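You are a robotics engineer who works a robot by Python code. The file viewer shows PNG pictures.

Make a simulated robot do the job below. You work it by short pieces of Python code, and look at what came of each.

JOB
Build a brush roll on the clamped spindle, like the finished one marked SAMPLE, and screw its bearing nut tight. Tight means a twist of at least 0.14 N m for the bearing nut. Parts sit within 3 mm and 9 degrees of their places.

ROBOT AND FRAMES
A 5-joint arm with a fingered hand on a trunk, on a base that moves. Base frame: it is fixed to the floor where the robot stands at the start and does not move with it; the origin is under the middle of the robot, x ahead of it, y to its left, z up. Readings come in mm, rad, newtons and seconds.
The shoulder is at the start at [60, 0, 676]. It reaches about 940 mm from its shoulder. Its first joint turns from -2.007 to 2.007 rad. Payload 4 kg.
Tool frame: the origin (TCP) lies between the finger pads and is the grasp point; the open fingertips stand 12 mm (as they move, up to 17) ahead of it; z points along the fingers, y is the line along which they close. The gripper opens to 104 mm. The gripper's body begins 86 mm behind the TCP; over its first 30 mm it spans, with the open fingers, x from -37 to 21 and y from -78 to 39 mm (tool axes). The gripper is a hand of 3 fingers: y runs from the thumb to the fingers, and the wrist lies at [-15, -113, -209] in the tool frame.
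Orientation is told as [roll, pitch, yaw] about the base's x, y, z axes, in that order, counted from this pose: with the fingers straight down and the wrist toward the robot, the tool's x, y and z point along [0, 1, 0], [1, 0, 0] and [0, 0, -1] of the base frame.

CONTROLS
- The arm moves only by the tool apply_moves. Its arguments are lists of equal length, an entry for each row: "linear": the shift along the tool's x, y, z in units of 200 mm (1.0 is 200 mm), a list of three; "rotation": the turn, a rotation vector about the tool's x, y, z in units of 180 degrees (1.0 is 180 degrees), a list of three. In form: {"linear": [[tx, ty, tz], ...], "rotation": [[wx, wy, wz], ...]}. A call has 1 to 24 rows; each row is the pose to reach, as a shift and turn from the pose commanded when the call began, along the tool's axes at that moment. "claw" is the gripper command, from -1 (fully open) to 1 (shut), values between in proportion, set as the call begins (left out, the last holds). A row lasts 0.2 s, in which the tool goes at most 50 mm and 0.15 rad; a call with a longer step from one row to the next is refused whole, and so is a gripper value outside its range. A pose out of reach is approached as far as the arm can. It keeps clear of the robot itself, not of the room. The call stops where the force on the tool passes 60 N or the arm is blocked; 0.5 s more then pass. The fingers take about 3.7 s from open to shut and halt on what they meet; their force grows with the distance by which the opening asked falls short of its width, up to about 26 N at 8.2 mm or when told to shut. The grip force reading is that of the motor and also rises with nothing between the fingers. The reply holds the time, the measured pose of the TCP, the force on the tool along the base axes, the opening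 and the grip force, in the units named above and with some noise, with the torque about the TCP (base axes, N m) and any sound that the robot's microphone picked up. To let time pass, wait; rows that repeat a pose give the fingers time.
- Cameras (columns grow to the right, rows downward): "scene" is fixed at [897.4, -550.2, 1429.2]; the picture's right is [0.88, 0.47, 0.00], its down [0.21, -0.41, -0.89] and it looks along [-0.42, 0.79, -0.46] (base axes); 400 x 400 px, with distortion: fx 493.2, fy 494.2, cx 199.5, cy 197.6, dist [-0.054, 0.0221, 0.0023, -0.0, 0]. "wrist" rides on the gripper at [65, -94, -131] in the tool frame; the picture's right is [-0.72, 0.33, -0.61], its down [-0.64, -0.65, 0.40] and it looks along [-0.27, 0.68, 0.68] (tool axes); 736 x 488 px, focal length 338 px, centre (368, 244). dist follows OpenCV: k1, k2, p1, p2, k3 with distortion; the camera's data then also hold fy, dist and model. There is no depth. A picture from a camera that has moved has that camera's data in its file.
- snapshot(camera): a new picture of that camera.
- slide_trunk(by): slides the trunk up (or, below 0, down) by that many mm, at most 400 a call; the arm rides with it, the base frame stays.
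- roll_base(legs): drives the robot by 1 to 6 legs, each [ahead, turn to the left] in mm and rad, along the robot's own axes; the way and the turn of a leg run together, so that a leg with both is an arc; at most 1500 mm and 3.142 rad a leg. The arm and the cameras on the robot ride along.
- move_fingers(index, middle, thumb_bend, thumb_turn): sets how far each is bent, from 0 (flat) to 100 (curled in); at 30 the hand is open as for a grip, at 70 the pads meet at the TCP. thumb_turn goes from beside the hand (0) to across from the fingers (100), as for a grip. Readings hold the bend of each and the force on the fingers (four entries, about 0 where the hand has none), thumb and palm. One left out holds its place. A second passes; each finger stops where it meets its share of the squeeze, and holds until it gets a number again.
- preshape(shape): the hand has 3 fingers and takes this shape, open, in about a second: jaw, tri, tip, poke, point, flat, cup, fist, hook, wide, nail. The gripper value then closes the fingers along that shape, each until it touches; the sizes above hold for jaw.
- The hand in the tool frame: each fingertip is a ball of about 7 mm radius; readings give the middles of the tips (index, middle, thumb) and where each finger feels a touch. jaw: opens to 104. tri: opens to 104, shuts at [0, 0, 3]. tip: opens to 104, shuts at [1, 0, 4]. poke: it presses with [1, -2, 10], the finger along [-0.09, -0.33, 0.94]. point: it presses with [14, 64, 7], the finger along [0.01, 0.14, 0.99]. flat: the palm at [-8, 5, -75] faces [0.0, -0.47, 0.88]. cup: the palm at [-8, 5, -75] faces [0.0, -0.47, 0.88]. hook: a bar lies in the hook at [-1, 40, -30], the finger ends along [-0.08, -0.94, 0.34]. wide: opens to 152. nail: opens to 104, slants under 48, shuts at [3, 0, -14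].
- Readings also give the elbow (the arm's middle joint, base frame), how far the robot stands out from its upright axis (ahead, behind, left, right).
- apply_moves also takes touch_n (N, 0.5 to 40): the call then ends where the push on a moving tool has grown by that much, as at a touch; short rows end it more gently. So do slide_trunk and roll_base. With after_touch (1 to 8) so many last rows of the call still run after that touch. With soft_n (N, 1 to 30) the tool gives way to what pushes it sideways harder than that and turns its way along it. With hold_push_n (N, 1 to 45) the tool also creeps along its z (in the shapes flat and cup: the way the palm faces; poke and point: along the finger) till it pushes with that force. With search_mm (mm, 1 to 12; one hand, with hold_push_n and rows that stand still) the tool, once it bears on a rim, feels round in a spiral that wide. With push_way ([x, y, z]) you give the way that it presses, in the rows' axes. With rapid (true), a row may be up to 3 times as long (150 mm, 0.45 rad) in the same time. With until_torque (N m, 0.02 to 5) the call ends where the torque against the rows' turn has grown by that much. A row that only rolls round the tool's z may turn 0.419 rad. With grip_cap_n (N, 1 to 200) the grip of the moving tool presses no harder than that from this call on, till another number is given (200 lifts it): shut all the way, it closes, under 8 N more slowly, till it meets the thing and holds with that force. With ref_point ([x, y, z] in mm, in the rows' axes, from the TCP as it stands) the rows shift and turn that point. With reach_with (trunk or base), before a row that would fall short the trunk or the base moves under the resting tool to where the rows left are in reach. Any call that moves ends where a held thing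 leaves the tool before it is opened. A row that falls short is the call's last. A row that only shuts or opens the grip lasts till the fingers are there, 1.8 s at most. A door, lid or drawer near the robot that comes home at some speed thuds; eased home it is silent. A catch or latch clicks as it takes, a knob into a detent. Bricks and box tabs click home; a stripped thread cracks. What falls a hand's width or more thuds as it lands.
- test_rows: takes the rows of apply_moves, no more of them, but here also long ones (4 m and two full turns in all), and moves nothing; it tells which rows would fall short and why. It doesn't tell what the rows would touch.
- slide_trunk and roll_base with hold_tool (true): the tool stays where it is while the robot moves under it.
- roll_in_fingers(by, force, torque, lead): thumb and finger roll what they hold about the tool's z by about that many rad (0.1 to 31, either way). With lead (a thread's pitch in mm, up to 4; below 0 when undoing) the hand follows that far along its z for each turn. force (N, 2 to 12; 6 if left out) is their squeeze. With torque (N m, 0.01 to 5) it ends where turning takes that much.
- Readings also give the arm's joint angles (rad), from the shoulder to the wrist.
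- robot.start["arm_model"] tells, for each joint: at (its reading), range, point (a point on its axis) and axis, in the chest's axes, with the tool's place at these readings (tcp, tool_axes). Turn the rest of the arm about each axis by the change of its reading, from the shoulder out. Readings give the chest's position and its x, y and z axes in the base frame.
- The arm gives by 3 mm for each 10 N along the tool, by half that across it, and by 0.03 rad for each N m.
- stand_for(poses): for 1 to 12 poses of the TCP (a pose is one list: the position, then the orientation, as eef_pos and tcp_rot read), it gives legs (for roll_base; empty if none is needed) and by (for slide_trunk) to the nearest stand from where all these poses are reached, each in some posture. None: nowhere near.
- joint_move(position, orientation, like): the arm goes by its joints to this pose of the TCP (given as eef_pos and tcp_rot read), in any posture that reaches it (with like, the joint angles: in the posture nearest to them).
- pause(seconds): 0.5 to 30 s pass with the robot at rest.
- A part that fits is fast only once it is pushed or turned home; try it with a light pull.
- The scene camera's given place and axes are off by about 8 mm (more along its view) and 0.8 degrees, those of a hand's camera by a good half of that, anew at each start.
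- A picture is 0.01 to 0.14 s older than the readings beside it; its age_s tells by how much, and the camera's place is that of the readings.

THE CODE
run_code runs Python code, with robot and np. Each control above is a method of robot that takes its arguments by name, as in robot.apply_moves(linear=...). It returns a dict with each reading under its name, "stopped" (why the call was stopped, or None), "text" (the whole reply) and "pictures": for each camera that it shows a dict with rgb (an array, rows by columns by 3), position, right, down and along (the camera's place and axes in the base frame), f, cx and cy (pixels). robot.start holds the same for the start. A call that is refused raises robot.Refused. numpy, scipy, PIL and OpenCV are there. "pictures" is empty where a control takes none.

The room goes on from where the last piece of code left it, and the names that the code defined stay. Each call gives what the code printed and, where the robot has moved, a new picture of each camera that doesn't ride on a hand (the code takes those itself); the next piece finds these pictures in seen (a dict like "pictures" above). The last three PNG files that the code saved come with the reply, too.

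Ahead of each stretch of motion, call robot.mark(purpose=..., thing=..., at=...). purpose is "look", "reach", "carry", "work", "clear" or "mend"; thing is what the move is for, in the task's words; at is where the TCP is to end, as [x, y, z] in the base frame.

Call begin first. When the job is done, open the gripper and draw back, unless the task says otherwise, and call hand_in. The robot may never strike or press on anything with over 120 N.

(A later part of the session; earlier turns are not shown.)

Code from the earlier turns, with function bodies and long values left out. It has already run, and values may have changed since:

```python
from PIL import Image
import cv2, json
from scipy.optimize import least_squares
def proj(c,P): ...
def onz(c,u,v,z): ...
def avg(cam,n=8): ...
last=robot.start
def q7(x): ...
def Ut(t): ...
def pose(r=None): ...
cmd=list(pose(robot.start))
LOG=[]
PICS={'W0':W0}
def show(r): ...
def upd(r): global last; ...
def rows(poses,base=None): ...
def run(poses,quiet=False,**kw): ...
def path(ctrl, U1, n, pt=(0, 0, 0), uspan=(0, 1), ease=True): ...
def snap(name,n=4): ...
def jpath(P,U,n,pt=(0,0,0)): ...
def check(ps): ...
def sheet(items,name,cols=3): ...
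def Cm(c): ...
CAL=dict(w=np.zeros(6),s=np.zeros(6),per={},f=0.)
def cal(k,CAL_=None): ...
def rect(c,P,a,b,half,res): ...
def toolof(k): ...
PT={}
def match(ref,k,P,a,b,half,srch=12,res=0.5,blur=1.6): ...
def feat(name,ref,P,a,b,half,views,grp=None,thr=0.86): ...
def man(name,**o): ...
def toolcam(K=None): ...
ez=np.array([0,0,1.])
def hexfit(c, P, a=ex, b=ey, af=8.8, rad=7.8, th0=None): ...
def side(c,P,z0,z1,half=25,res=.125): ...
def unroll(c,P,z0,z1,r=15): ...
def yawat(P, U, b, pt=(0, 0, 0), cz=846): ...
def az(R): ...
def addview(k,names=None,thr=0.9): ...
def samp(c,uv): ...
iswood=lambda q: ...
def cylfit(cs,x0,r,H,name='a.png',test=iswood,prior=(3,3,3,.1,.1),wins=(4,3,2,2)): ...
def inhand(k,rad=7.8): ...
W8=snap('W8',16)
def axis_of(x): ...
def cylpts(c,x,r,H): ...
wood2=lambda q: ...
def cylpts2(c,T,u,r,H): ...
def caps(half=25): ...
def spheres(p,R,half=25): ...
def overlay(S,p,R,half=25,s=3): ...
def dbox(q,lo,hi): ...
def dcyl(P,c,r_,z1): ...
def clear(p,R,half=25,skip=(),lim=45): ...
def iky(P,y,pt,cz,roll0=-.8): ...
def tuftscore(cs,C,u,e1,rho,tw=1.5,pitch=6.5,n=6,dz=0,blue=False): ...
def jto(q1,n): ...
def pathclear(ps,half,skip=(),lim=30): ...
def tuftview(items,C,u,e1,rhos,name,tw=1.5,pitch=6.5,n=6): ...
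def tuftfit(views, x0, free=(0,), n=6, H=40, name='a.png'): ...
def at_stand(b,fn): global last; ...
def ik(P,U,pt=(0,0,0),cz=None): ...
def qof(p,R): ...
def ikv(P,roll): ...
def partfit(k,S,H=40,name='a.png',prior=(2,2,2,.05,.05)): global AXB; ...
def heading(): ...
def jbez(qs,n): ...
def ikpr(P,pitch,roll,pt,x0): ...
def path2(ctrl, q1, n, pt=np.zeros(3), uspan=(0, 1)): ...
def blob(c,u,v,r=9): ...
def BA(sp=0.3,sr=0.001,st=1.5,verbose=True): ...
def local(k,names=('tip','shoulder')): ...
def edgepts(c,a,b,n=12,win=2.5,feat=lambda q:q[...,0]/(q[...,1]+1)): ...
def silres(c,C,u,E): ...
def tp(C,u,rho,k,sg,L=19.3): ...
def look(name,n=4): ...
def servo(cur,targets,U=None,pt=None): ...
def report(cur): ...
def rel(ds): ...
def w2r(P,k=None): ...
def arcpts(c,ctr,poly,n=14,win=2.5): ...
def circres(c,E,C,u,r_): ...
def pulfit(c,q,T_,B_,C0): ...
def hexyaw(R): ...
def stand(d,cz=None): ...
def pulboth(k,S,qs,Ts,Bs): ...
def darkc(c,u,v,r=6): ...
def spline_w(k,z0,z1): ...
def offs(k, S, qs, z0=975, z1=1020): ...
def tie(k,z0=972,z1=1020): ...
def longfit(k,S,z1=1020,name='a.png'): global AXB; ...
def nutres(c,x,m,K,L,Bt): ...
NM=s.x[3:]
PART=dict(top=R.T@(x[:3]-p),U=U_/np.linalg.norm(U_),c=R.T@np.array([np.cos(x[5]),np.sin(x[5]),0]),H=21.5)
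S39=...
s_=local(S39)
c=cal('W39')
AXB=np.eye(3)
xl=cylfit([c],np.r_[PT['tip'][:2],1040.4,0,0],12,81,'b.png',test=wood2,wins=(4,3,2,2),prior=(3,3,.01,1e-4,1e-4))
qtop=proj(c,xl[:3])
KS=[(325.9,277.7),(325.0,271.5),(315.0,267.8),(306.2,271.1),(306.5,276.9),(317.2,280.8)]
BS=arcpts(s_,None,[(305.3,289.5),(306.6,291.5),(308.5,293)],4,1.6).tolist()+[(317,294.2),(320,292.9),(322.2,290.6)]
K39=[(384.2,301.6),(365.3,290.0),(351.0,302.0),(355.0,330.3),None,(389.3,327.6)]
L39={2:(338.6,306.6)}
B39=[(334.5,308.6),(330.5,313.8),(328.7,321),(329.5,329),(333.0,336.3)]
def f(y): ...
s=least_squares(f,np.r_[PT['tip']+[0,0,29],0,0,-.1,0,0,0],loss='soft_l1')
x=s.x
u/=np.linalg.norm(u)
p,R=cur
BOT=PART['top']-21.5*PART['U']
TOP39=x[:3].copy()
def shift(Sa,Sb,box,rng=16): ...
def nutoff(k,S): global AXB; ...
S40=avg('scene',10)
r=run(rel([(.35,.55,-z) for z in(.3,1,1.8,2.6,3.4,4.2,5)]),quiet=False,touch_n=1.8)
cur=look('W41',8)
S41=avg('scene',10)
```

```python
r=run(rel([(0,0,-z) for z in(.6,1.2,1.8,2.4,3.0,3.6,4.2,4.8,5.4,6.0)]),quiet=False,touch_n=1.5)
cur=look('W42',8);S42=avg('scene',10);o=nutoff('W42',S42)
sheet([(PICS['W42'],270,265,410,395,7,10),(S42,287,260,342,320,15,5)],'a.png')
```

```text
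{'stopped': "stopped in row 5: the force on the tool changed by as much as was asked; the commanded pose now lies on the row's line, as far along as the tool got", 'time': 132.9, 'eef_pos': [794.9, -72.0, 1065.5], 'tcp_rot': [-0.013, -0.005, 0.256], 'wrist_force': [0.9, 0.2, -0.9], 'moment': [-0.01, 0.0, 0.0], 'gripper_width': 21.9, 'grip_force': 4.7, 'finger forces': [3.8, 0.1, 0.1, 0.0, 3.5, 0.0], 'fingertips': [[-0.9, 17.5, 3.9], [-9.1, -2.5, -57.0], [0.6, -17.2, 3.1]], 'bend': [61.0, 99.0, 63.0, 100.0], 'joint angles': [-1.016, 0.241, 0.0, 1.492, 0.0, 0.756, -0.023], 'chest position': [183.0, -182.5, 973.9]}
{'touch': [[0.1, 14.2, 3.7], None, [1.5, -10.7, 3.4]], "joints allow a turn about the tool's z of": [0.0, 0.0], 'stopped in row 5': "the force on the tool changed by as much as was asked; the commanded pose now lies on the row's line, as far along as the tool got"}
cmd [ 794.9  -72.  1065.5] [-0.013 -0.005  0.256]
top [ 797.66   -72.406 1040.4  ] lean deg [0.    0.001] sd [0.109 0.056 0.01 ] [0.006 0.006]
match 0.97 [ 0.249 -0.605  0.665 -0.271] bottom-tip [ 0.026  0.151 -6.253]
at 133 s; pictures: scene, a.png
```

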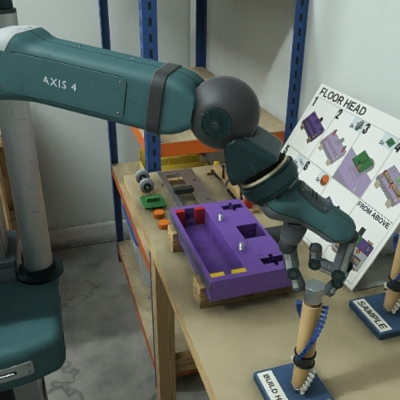

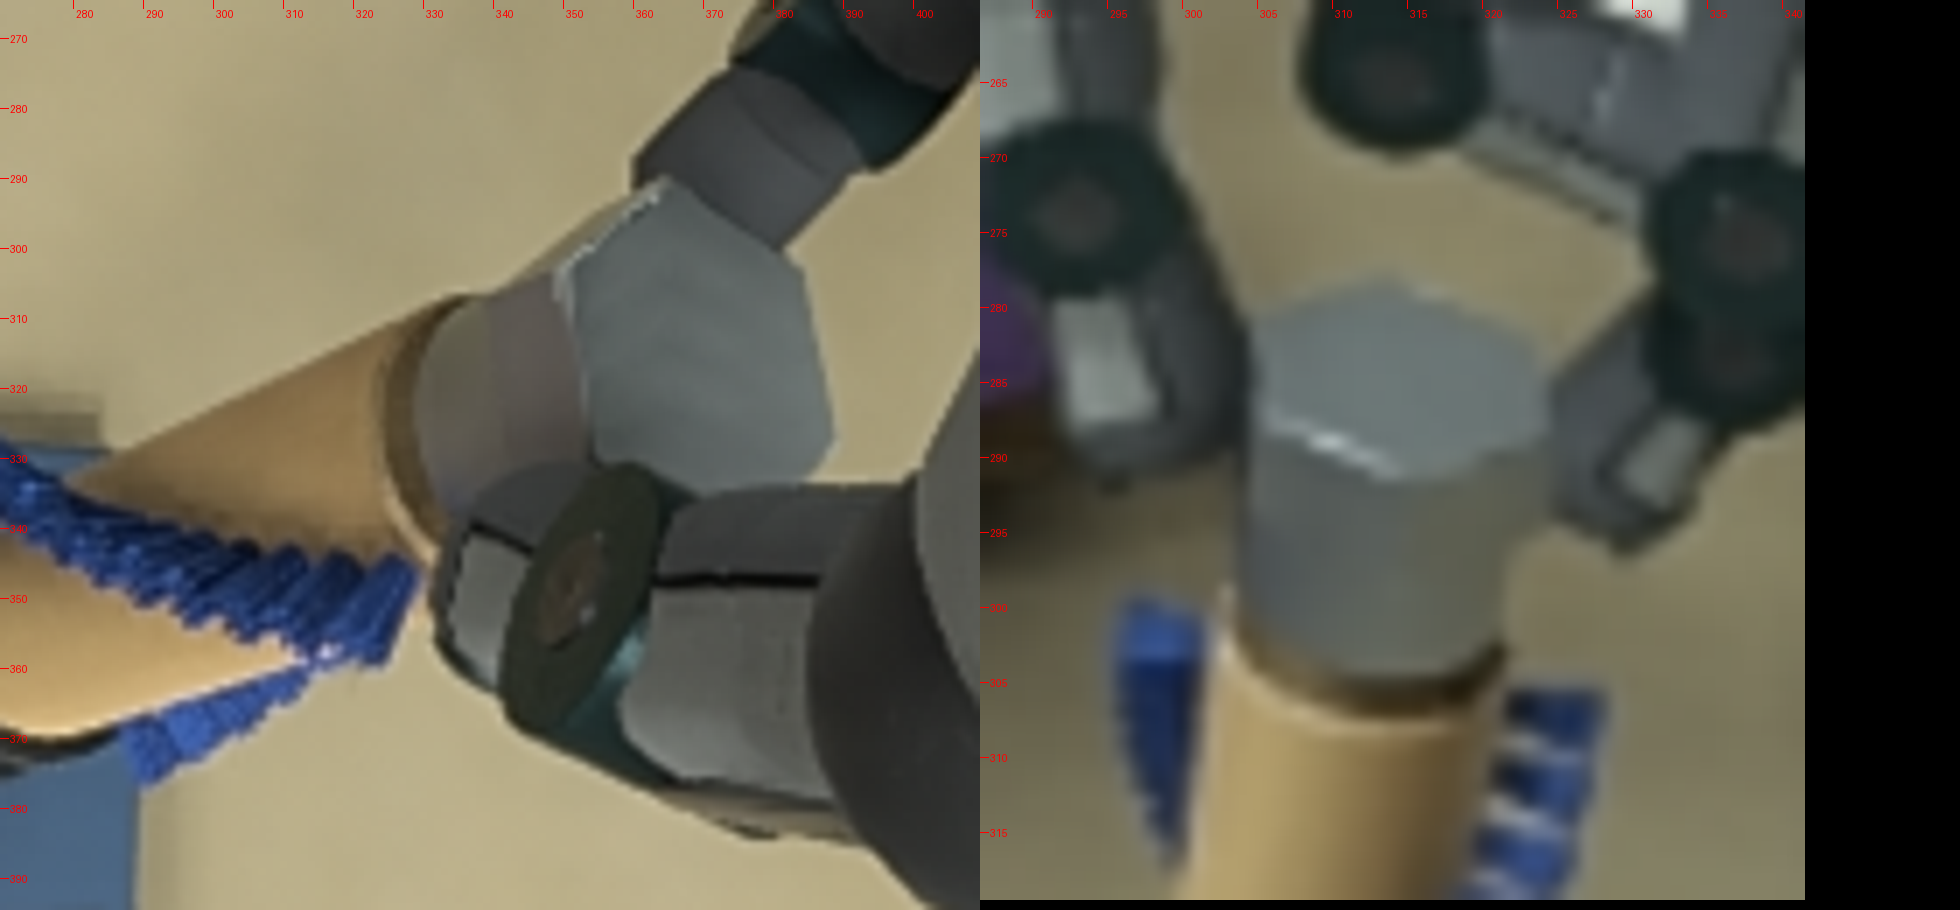

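```python
robot.mark(purpose='work',thing='screw the bearing nut tight',at=[796,-72,1060])
r=upd(robot.roll_in_fingers(by=6.28,force=5,lead=1.0));print(r['text'])
cur=look('W43',8);S43=avg('scene',12);cmd[:]=pose(r)
sheet([(PICS['W43'],270,265,410,395,7,10),(S43,287,260,342,320,15,5)],'a.png')
```

```text
time: 153.4
eef_pos: [796.0, -72.5, 1065.1]
tcp_rot: [-0.013, -0.005, 0.256]
wrist_force: [-0.1, 0.3, 0.1]
moment: [0.01, 0.0, -0.02]
gripper_width: 30.3
grip_force: 0.1
shape: tip
bend: [59.0, 94.0, 61.0, 100.0]
finger forces: [0.0, 0.0, 0.0, 0.0, 0.0, 0.1]
fingertips: [[5.2, 21.9, 4.2], [-9.4, -2.5, -49.3], [-4.9, -21.3, 3.0]]
joint angles: [-1.018, 0.243, 0.0, 1.492, 0.0, 0.754, -0.023]
elbow: [343.9, -197.5, 1298.6]
trunk travel left (down, up): [-487.0, 503.0]
robot x, y, heading: [180.7, -184.0, -0.778]
stands out: [397.0, 286.0, 557.0, 326.0]
chest position: [182.9, -182.5, 973.9]
chest axes: [[0.7117, -0.7025, 0.0], [0.7025, 0.7117, -0.0002], [0.0002, 0.0001, 1.0]]
fingers rolled: 6.283
strokes: 10
at 153 s; pictures: scene, a.png
```

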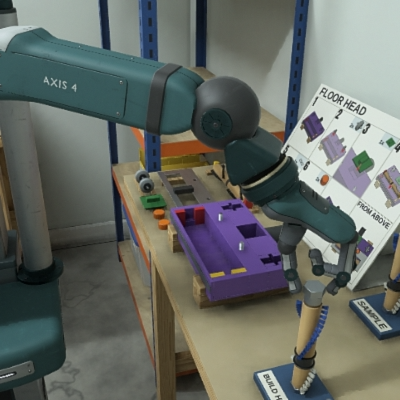

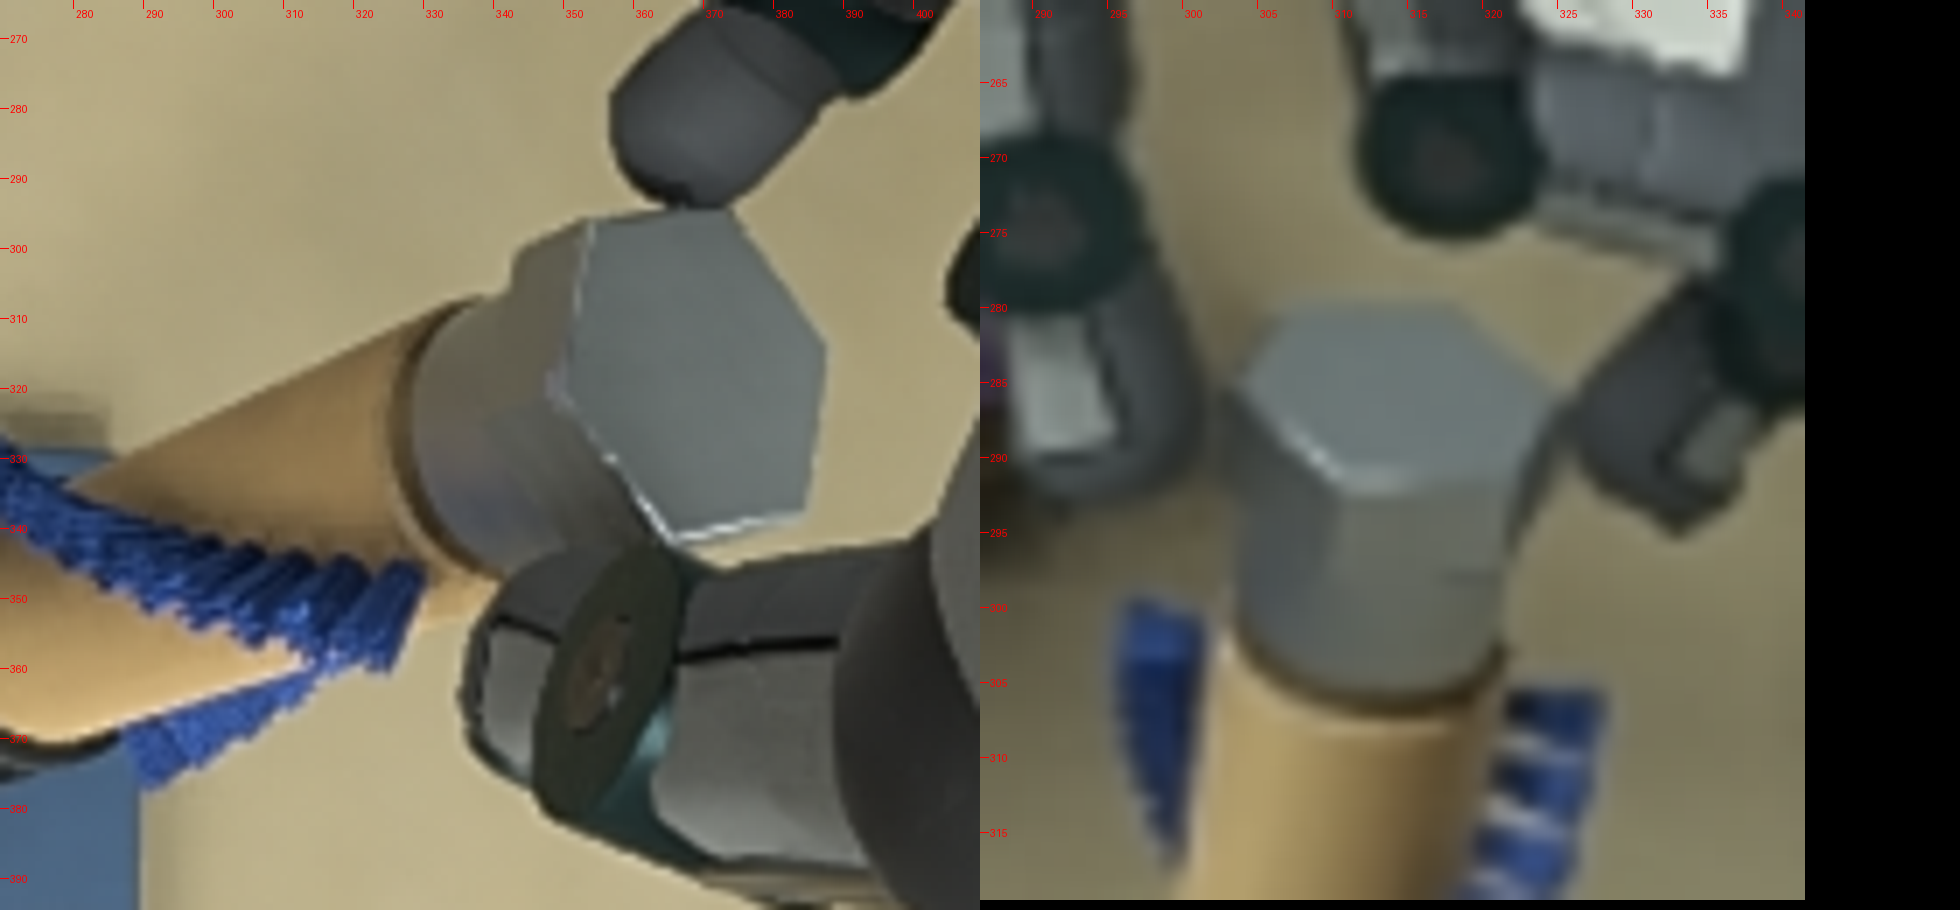

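```python
def nutz(corners):
    q=np.mean(corners,0);return least_squares(lambda z:proj(s_,np.r_[PT['tip'][:2],z])-q,[1066.]).x[0]
print(nutz([(304.6,281.3),(313.7,278.0),(323.6,282.3),(324.4,288.5),(315,291.5),(304.7,287.6)]),nutz([(303.3,285.2),(307.3,279.7),(317.8,279.6),(325.2,286.0),(321.6,291.6),(310.4,291.7)]))
r=upd(robot.roll_in_fingers(by=17,force=6,lead=1.0,torque=0.18));print(r['text'])
cur=look('W44',8);S44=avg('scene',12);cmd[:]=pose(r)
sheet([(PICS['W44'],270,265,410,395,7,10),(S44,287,260,342,320,15,5)],'a.png')
```

```text
1066.1400528842212 1065.010113562167
time: 219.3
eef_pos: [787.6, -58.1, 1063.1]
tcp_rot: [-0.019, -0.003, 0.291]
wrist_force: [-0.3, 0.0, 1.0]
moment: [0.02, -0.02, 0.01]
gripper_width: 43.2
grip_force: 0.0
shape: tip
bend: [53.0, 93.0, 54.0, 100.0]
finger forces: [0.0, 0.0, 0.0, 0.0, 0.0, 0.1]
fingertips: [[-0.7, 27.4, 3.8], [-8.7, -3.8, -47.8], [-0.1, -28.4, 2.9]]
joint angles: [-1.044, 0.236, 0.0, 1.504, 0.0, 0.752, -0.031]
elbow: [340.8, -192.7, 1294.5]
trunk travel left (down, up): [-487.0, 503.0]
robot x, y, heading: [180.7, -184.0, -0.778]
stands out: [381.0, 286.0, 564.0, 326.0]
chest position: [182.9, -182.5, 973.9]
chest axes: [[0.7116, -0.7026, 0.0], [0.7026, 0.7116, -0.0002], [0.0002, 0.0002, 1.0]]
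fingers rolled: 12.287
strokes: 17
stopped: it turns too hard, or the strokes slip, at about 0.04 N m
at 219 s; pictures: scene, a.png
```

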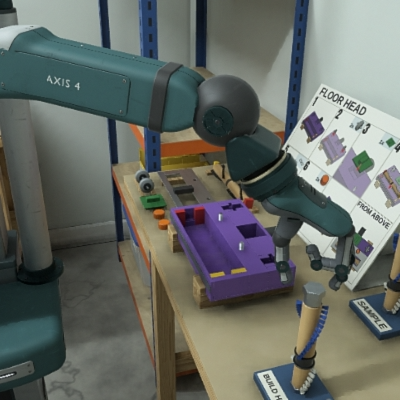

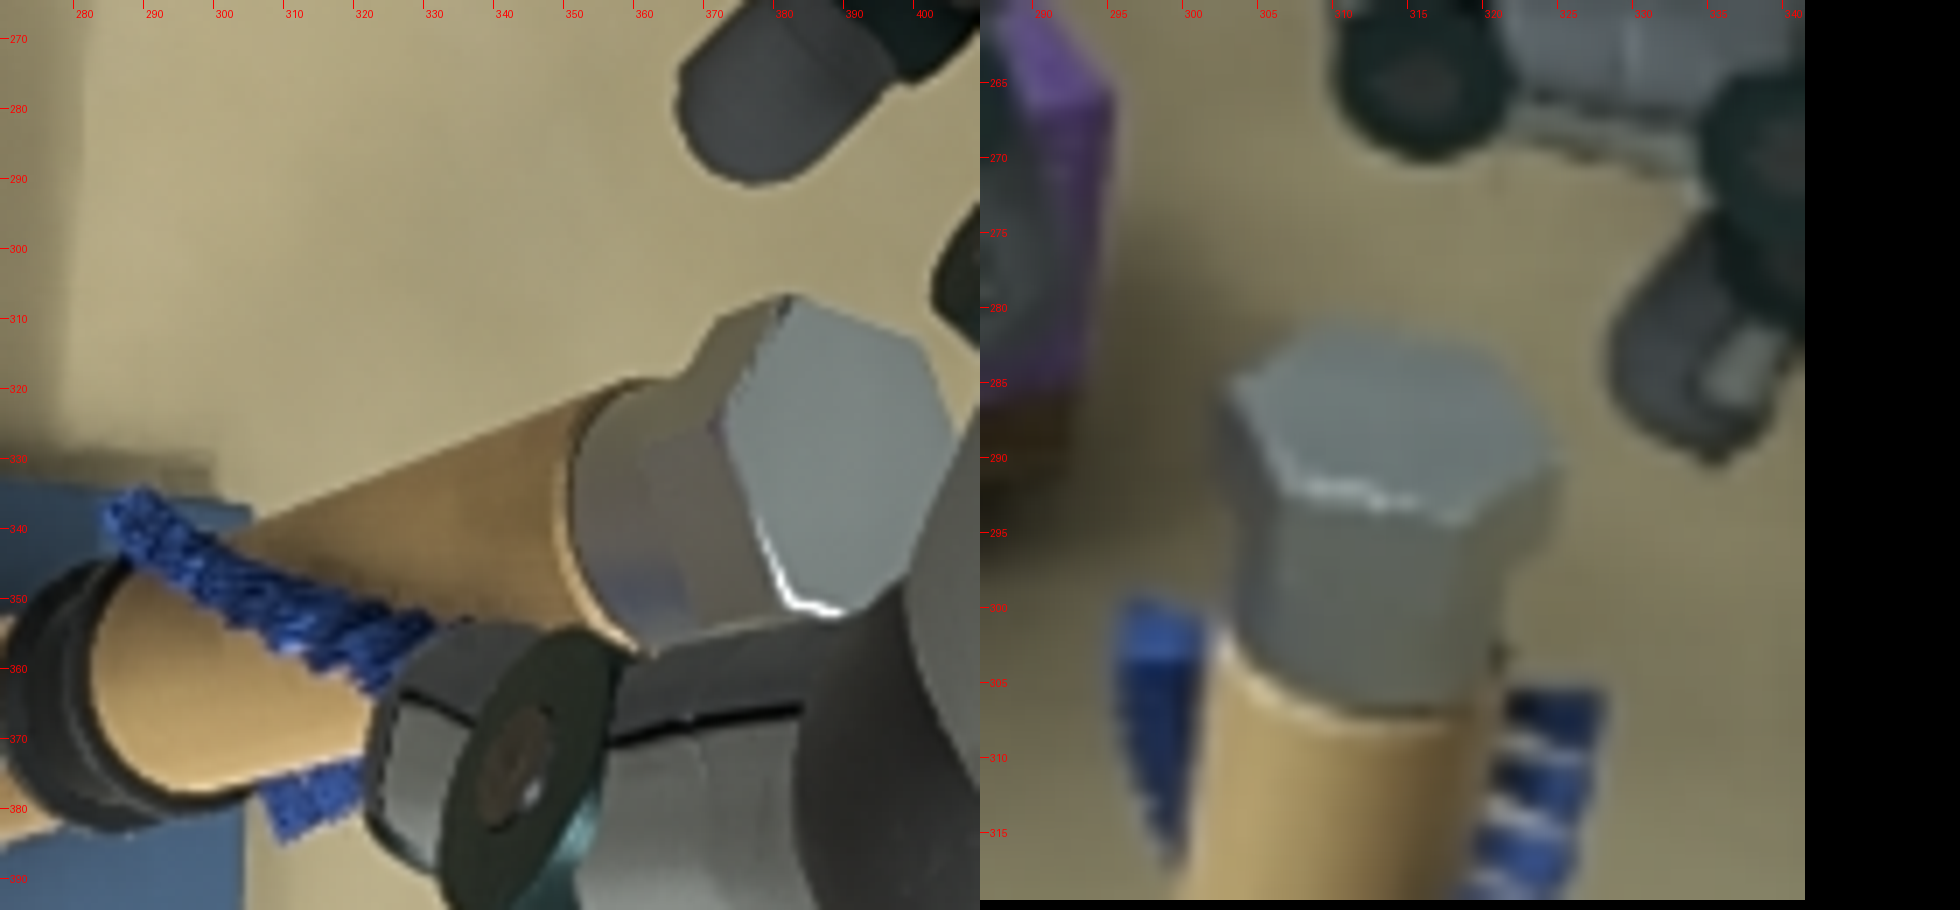

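```python
print(nutz([(303.2,285.2),(309.3,281.0),(320.0,282.9),(325.2,289.5),(318.2,294.1),(307.0,291.9)]),PT['samtop'])
t=robot.test_rows(linear=[[0,0,0]],rotation=[[0,0,0]]);print(t);print([cmd[0]+cmd[1]@np.array(f_) for f_ in last['fingertips']])
print(hexfit(cal('W44'),np.r_[PT['tip'][:2],1062.3],af=24,rad=15),az(cur[1]))
c=local(S44)
for q in[(303.2,285.2),(309.3,281.0),(320.0,282.9),(325.2,289.5),(318.2,294.1),(307.0,291.9)]:
    d=onz(c,*q,1062.3)-PT['tip'];print(round(np.degrees(np.arctan2(d[1],d[0]))%60,1),end=' ')
sheet([(PICS['W44'],335,295,415,375,10,10),(W8,60,105,135,180,10,10)],'a.png')
```

```text
1062.287430375357 [ 880.145  154.257 1062.847]
{'stopped': None, 'text': 'every row is in reach\nfingertips at the last pose, as now bent (base frame): [[816.0, -49.0, 1059.0], [787.0, -66.0, 1110.0], [761.0, -66.0, 1060.0]]', 'every row is in reach': '', 'fingertips at the last pose, as now bent (base frame)': [[816.0, -49.0, 1059.0], [787.0, -66.0, 1110.0], [761.0, -66.0, 1060.0]], 'pictures': {}}
[array([ 814.08 ,  -50.975, 1059.396]), array([ 786.057,  -66.694, 1111.045]), array([ 760.447,  -66.394, 1060.117])]
(array([ 794.625,  -70.351, 1062.3  ]), np.float64(36.5), np.float64(18.64), 18.1) 16.8359573984224
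8.7 12.2 12.7 11.0 8.6 8.4
at 219 s; pictures: scene, a.png
```

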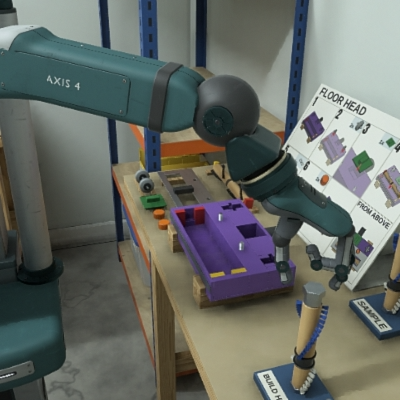

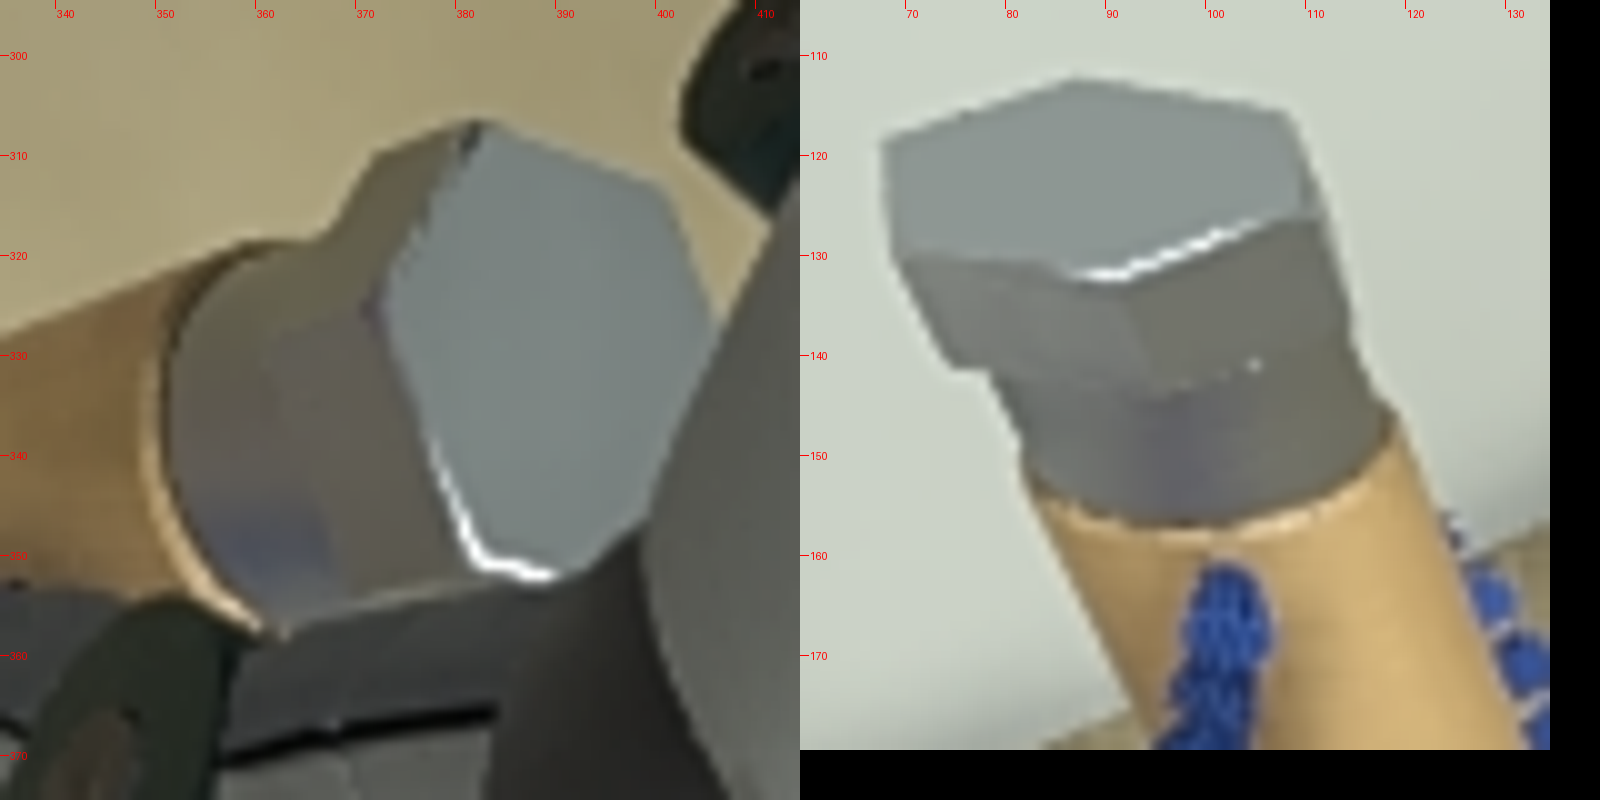

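```python
cmd[0]=cmd[0]+[1.2,1.0,-.4]
NC=np.array([0.,0.5,3.6]);BOT=NC
# the nut's axis in the arm's own commands, from the pose in which it went on
p41,R41=PICS['W41']['cmd'];AXC=(p41+R41@PART['top'])[:2]-[.2,.4];print(AXC)
G=np.r_[AXC,1062.3-5]
q1=ik(G,Ut(0),NC)[2];ps=path2([G],q1,3,NC)
robot.mark(purpose='work',thing='screw the bearing nut tight',at=ps[-1][0].round().tolist())
r=run(ps,claw=0.25,grip_cap_n=200);cur=look('W45',6);S45=avg('scene',8)
h=hexfit(cal('W45'),np.r_[PT['tip'][:2],1062.3],af=24,rad=15,th0=10);print(h,cur[1].T@(h[0]-cur[0]))
sheet([(PICS['W45'],290,255,430,385,7,10),(S45,280,260,342,320,15,5)],'a.png')
```

```text
[796.982 -73.558]
joints min [-1.035  0.245  1.488  0.754 -0.023] max [-1.012  0.253  1.494  0.755  0.   ]
{'stopped': None, 'time': 220.3, 'eef_pos': [796.3, -73.5, 1061.2], 'tcp_rot': [0.002, 0.006, 0.235], 'wrist_force': [-0.1, 0.5, -0.4], 'moment': [-0.03, -0.02, -0.01], 'gripper_width': 39.0, 'grip_force': 0.1, 'finger forces': [0.1, 0.0, 0.1, 0.1, 0.1, 0.0], 'fingertips': [[0.2, 26.8, 4.2], [-8.7, -3.8, -47.8], [0.8, -26.7, 3.1]], 'bend': [54.0, 93.0, 55.0, 100.0], 'joint angles': [-1.014, 0.25, 0.0, 1.492, 0.0, 0.759, 0.002], 'chest position': [182.9, -182.6, 973.9]}
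{"joints allow a turn about the tool's z of": [0.0, 0.0]}
cmd [ 796.496  -73.673 1060.9  ] [ 0.    -0.     0.233]
(array([ 799.5  ,  -71.099, 1062.3  ]), np.float64(8.6), np.float64(22.43), 15.1) [-0.432  1.966 -1.712]
at 220 s; pictures: scene, a.png
```

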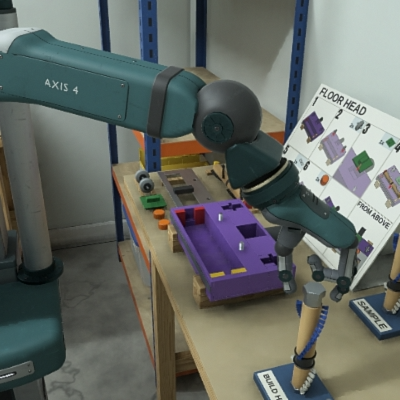

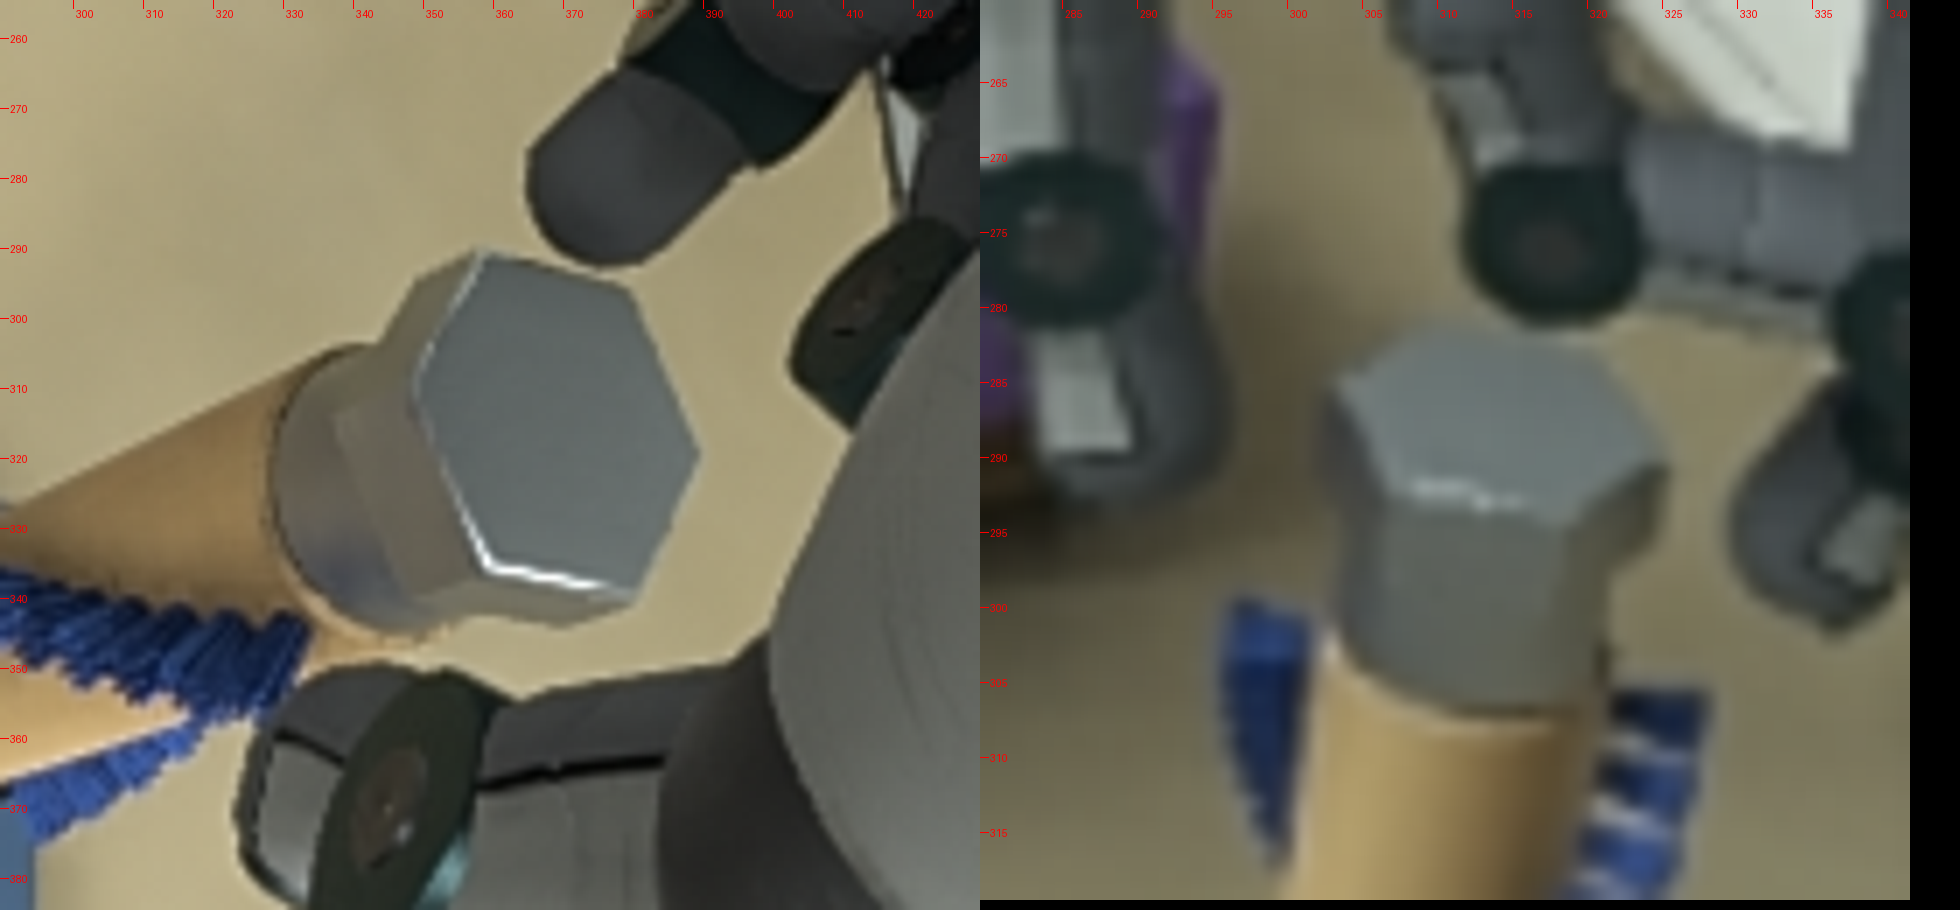

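```python
r=upd(robot.roll_in_fingers(by=3,force=12,lead=1.0));print(r['text'])
cur=look('W46',8);S46=avg('scene',12)
h=hexfit(cal('W46'),np.r_[PT['tip'][:2],1062.3],af=24,rad=15);print(h,cur[1].T@(h[0]-cur[0]))
sheet([(PICS['W46'],290,255,430,385,7,10),(S46,280,260,342,320,15,5)],'a.png')
```

```text
time: 235.7
eef_pos: [796.3, -73.6, 1060.6]
tcp_rot: [0.001, 0.006, 0.235]
wrist_force: [-0.1, -0.5, -0.4]
mean force: [1.5, 0.93, 0.09]
moment: [-0.01, 0.03, 0.01]
gripper_width: 28.0
grip_force: 0.0
shape: tip
bend: [60.0, 95.0, 63.0, 100.0]
finger forces: [0.0, 0.0, 0.0, 0.1, 0.1, 0.1]
fingertips: [[8.8, 19.8, 3.9], [-8.6, -3.0, -51.3], [-9.0, -19.4, 2.7]]
joint angles: [-1.012, 0.25, 0.0, 1.492, 0.0, 0.759, 0.0]
elbow: [345.5, -197.9, 1293.7]
trunk travel left (down, up): [-487.0, 503.0]
robot x, y, heading: [180.7, -184.0, -0.78]
stands out: [400.0, 286.0, 557.0, 326.0]
chest position: [183.0, -182.6, 973.9]
chest axes: [[0.7114, -0.7028, 0.0], [0.7028, 0.7114, -0.0002], [0.0002, 0.0001, 1.0]]
fingers rolled: 3.142
strokes: 6
(array([ 798.808,  -70.265, 1062.3  ]), np.float64(60.0), np.float64(24.03), 15.8) [ 0.916  0.975 -1.718]
at 236 s; pictures: scene, a.png
```

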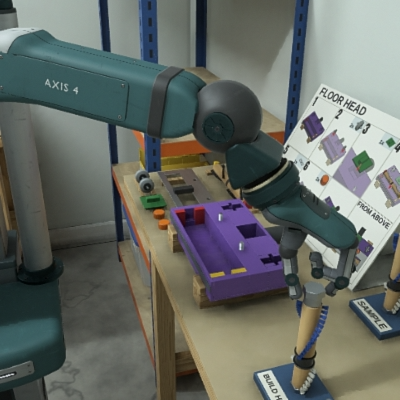

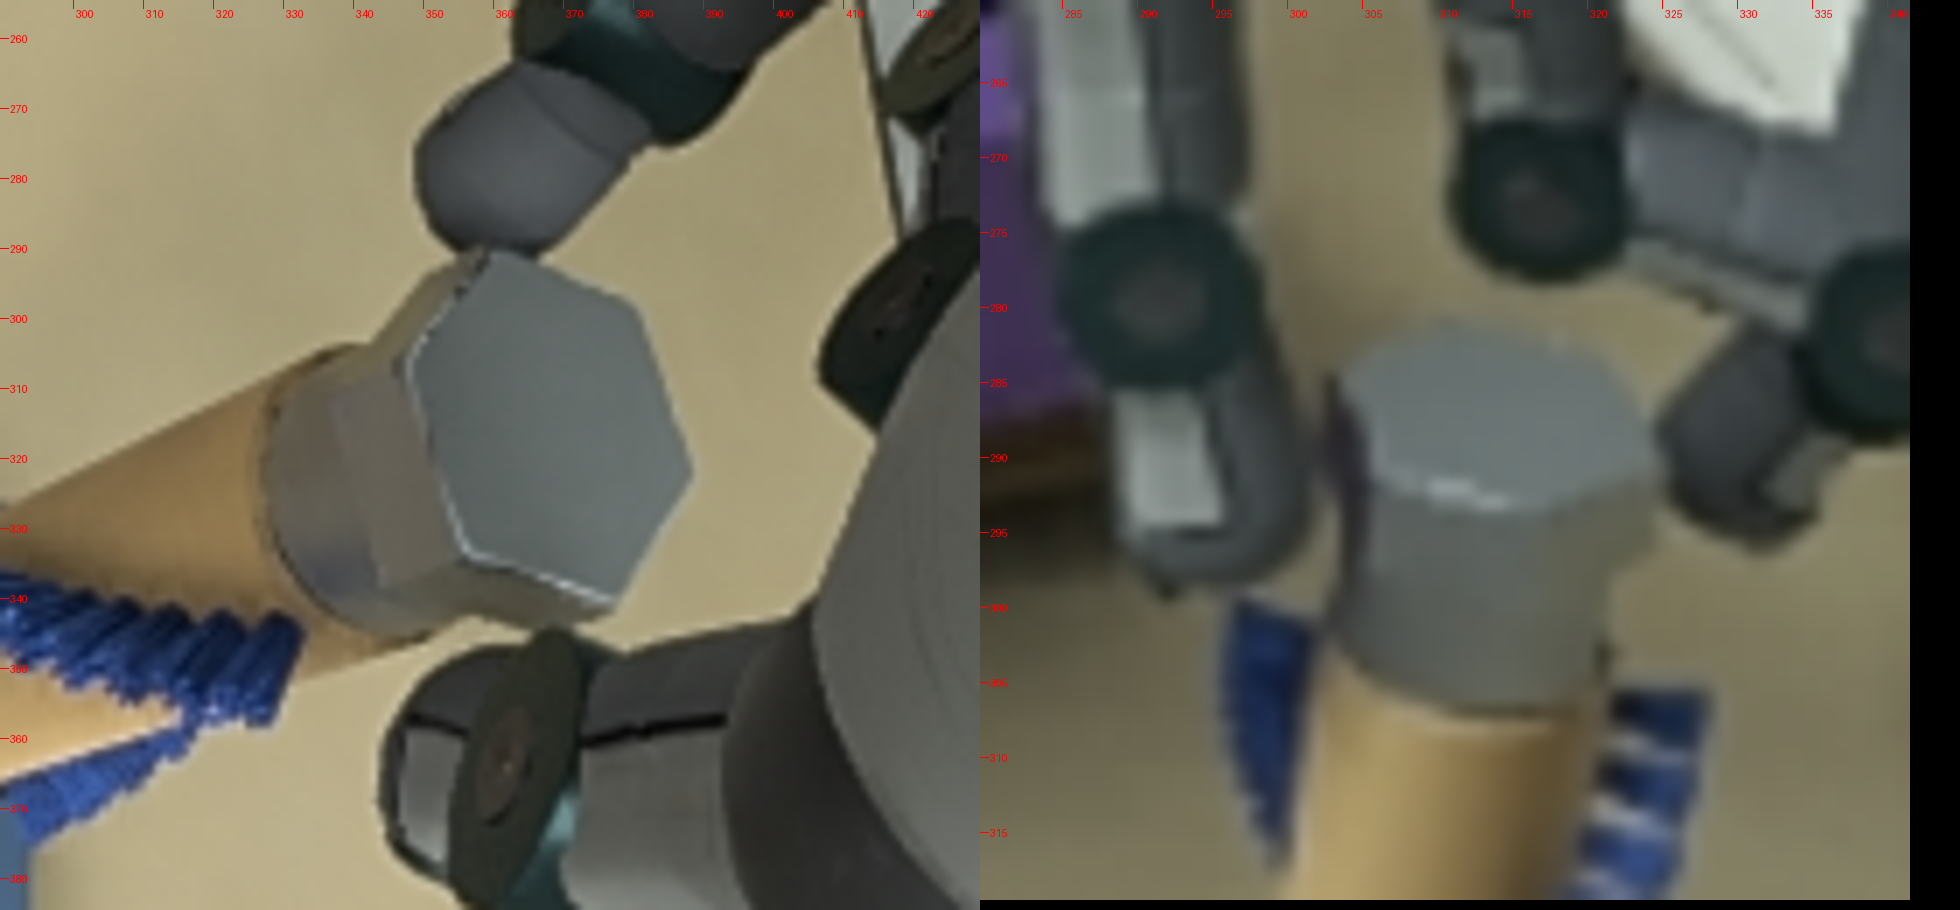

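```python
W46=snap('W46',30);W45=PICS['W45']
print('roll shift',shift(W45,W46,(295,330,332,360),5))
def nutedges(k,th0,C0=None):
    # hex outline of the nut's top in a hand picture; returns centre on z=1062.3 and corner angle
    c=cal(k);C=C0 if C0 is not None else hexfit(c,np.r_[PT['tip'][:2],1062.3],af=24,rad=15,th0=th0)[0];x=np.r_[C[:2],np.radians(th0),13.4]
    for it in range(3):
        E=[]
        for i in range(6):
            a,b=[proj(c,np.r_[x[0]+x[3]*np.cos(x[2]+j*np.pi/3),x[1]+x[3]*np.sin(x[2]+j*np.pi/3),1062.3]) for j in(i,i+1)]
            E.append(edgepts(c,a+(b-a)*.2,a+(b-a)*.8,8,3,lambda q:q[...,2]/(q[...,0]+1)))
        f=lambda y:np.concatenate([[(onz(c,*e,1062.3)[:2]-y[:2])@[np.cos(y[2]+(i+.5)*np.pi/3),np.sin(y[2]+(i+.5)*np.pi/3)]-y[3]*.866 for e in E[i]] for i in range(6)])
        x=least_squares(f,x,loss='cauchy',f_scale=.2).x
    return np.r_[x[:2],1062.3],np.degrees(x[2]),x[3]
N={k:nutedges(k,t) for k,t in(('W45',9),('W46',0))}
for k,v in N.items(): print(k,v,proj(cal(k),v[0]))
def face(k,C,th):
    a=np.array([np.cos(np.radians(th)),np.sin(np.radians(th)),0]);g=rect(cal(k),C,a,np.cross(ez,a),10,.25).mean(-1);X,Y=np.meshgrid(*[np.linspace(-1,1,81)]*2);m=X**2+Y**2<.9
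    A=np.stack([X**i*Y**j for i in range(4) for j in range(4-i)],-1);return cv2.GaussianBlur((g-A@np.linalg.lstsq(A[m],g[m],rcond=None)[0])*m,(0,0),2)
C36,t36,_=nutedges('W45',9);F36=face('W36',np.r_[602.66,323.085,PT['nut'][2]],35.75);ims=[F36]
for k in N:
    Fs=[face(k,N[k][0],N[k][1]-60*j) for j in range(6)];print(k,[round(float((F*F36).sum()/np.sqrt((F**2).sum()*(F36**2).sum())),2) for F in Fs]);ims.append(Fs[0])
F0=face('W45',*N['W45'][:2]);print([round(float((F*F0).sum()/np.sqrt((F**2).sum()*(F0**2).sum())),2) for F in Fs])
Image.fromarray(cv2.resize(np.clip(np.hstack(ims)*60+128,0,255).astype('uint8'),None,fx=5,fy=5)).save('a.png')
sheet([(W45,315,295,375,355,14,10),(W46,315,295,375,355,14,10)],'b.png')
```

```text
roll shift (array([-1.25,  0.  ]), 0.9433209300041199)
W45 (array([ 798.625,  -71.029, 1062.3  ]), np.float64(8.199944507737408), np.float64(13.583601423767183)) [369.491 315.129]
W46 (array([ 798.743,  -70.784, 1062.3  ]), np.float64(1.7535707012362574), np.float64(13.644405092418584)) [368.454 314.984]
W45 [0.17, -0.16, 0.16, -0.13, 0.24, -0.08]
W46 [0.27, -0.24, -0.09, 0.17, -0.18, -0.27]
[0.12, -0.24, 0.13, -0.03, 0.13, -0.16]
at 236 s; pictures: a.png, b.png
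```

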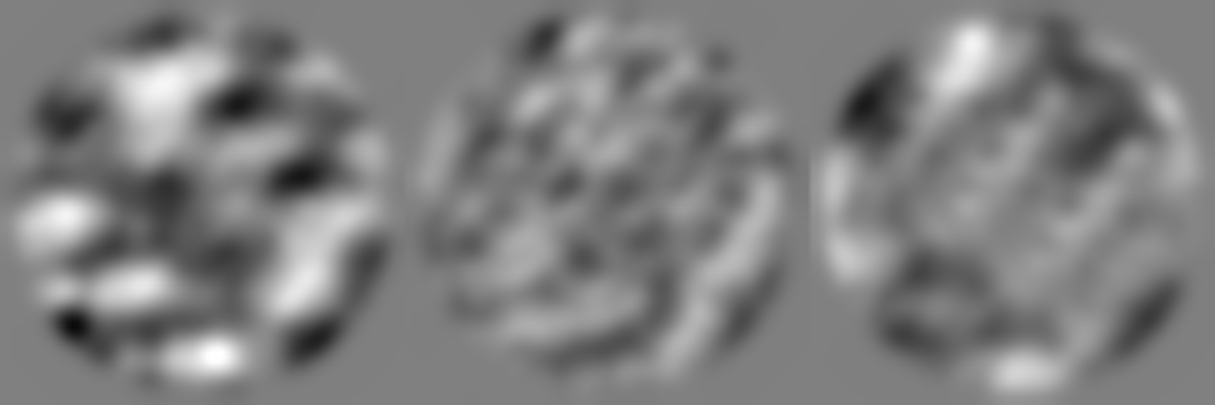

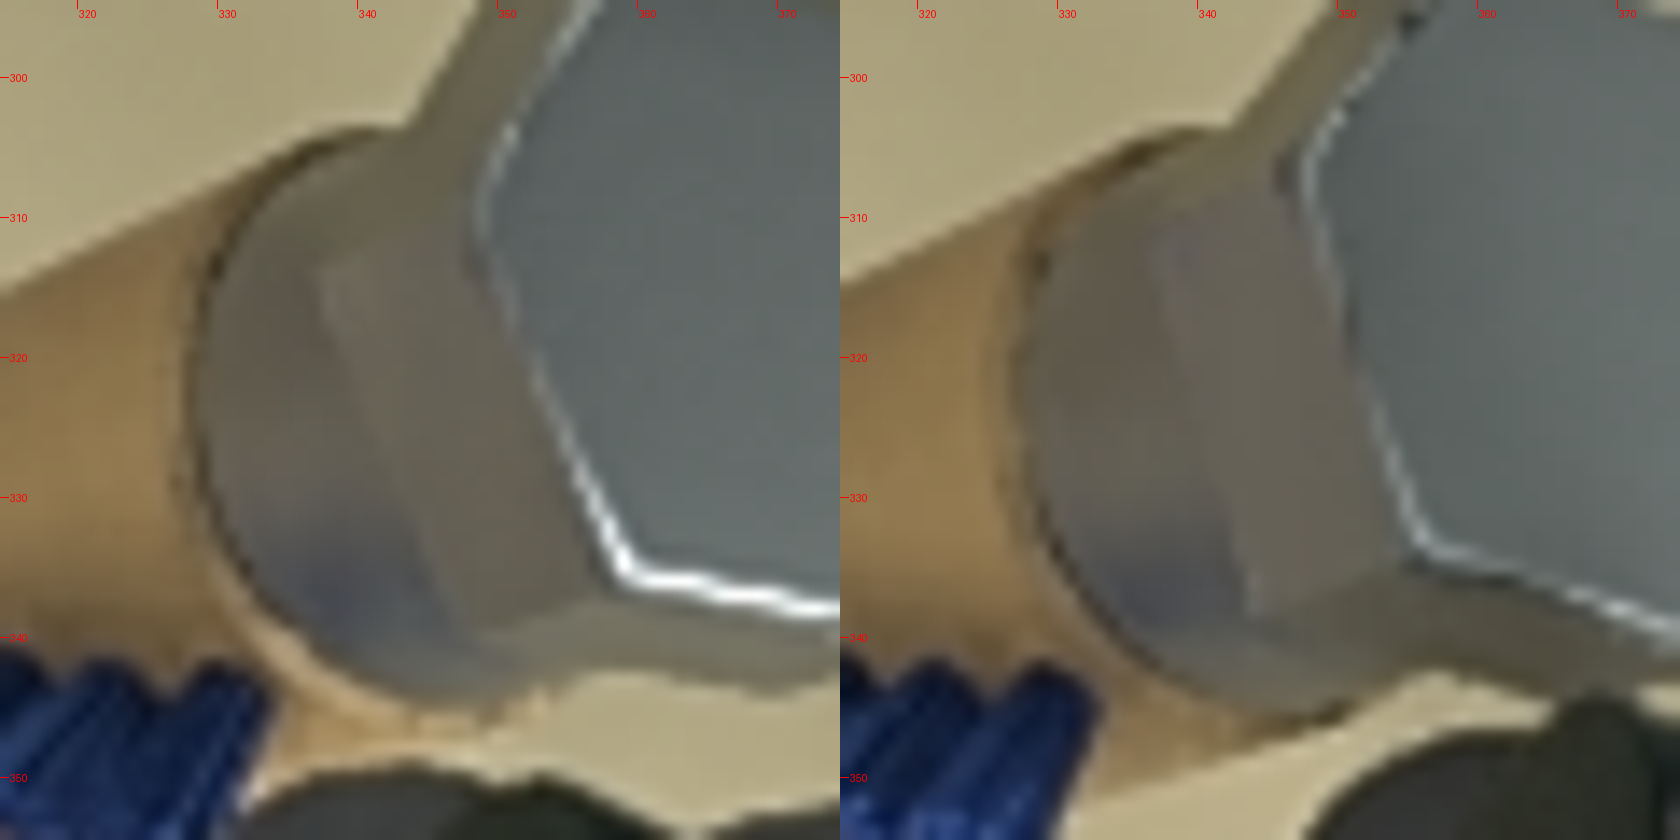

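```python
M=np.array([l['moment'] for l in LOG if max(l['finger forces'])<.5]);print('free moment',M.mean(0),M.std(0),len(M))
p,R=toolof('W46');NT=R.T@(N['W46'][0]-p);print(NT)
cmd[0]=cmd[0]-[0,0,.5];G=cmd[0]+cmd[1]@NT-[0,0,4.9];AXC=G[:2].copy()
JN=np.array([-2.5,0,3.7]);BOT=JN
r=upd(robot.preshape(shape='jaw'))
ps=path([G],Ut(-17),7,JN);pathclear(ps,30,skip=('long',))
if check(ps):
    r=run(ps,claw=0.2,quiet=True);print(r['stopped'],r['gripper_width'],r['finger forces'])
    cur=look('W47',8);S47=avg('scene',10);n_=nutedges('W47',2);print(n_,cur[1].T@(n_[0]-5*ez-cur[0]),az(cur[1]))
    sheet([(PICS['W47'],290,255,430,385,7,10),(S47,280,260,342,320,15,5)],'a.png')
```

```text
free moment [ 0.001 -0.003  0.001] [0.019 0.02  0.017] 29
[ 0.427  0.79  -1.719]
[(24.0, 'spindle:itip', 1)]
0.7 0.1 every row is in reach
fingertips at the last pose, as now bent (base frame): [[839.0, -32.0, 1055.0], [849.0, -44.0, 1059.0], [748.0, -106.0, 1059.0]]
None 42.0 [0.1, 0.1, 0.0, 0.0, 0.0, 0.0]
(array([ 796.724,  -70.268, 1062.3  ]), np.float64(3.4389193170963654), np.float64(13.615431067066284)) [-2.793 -0.811  2.019] 36.706121752804
at 238 s; pictures: scene, a.png
```

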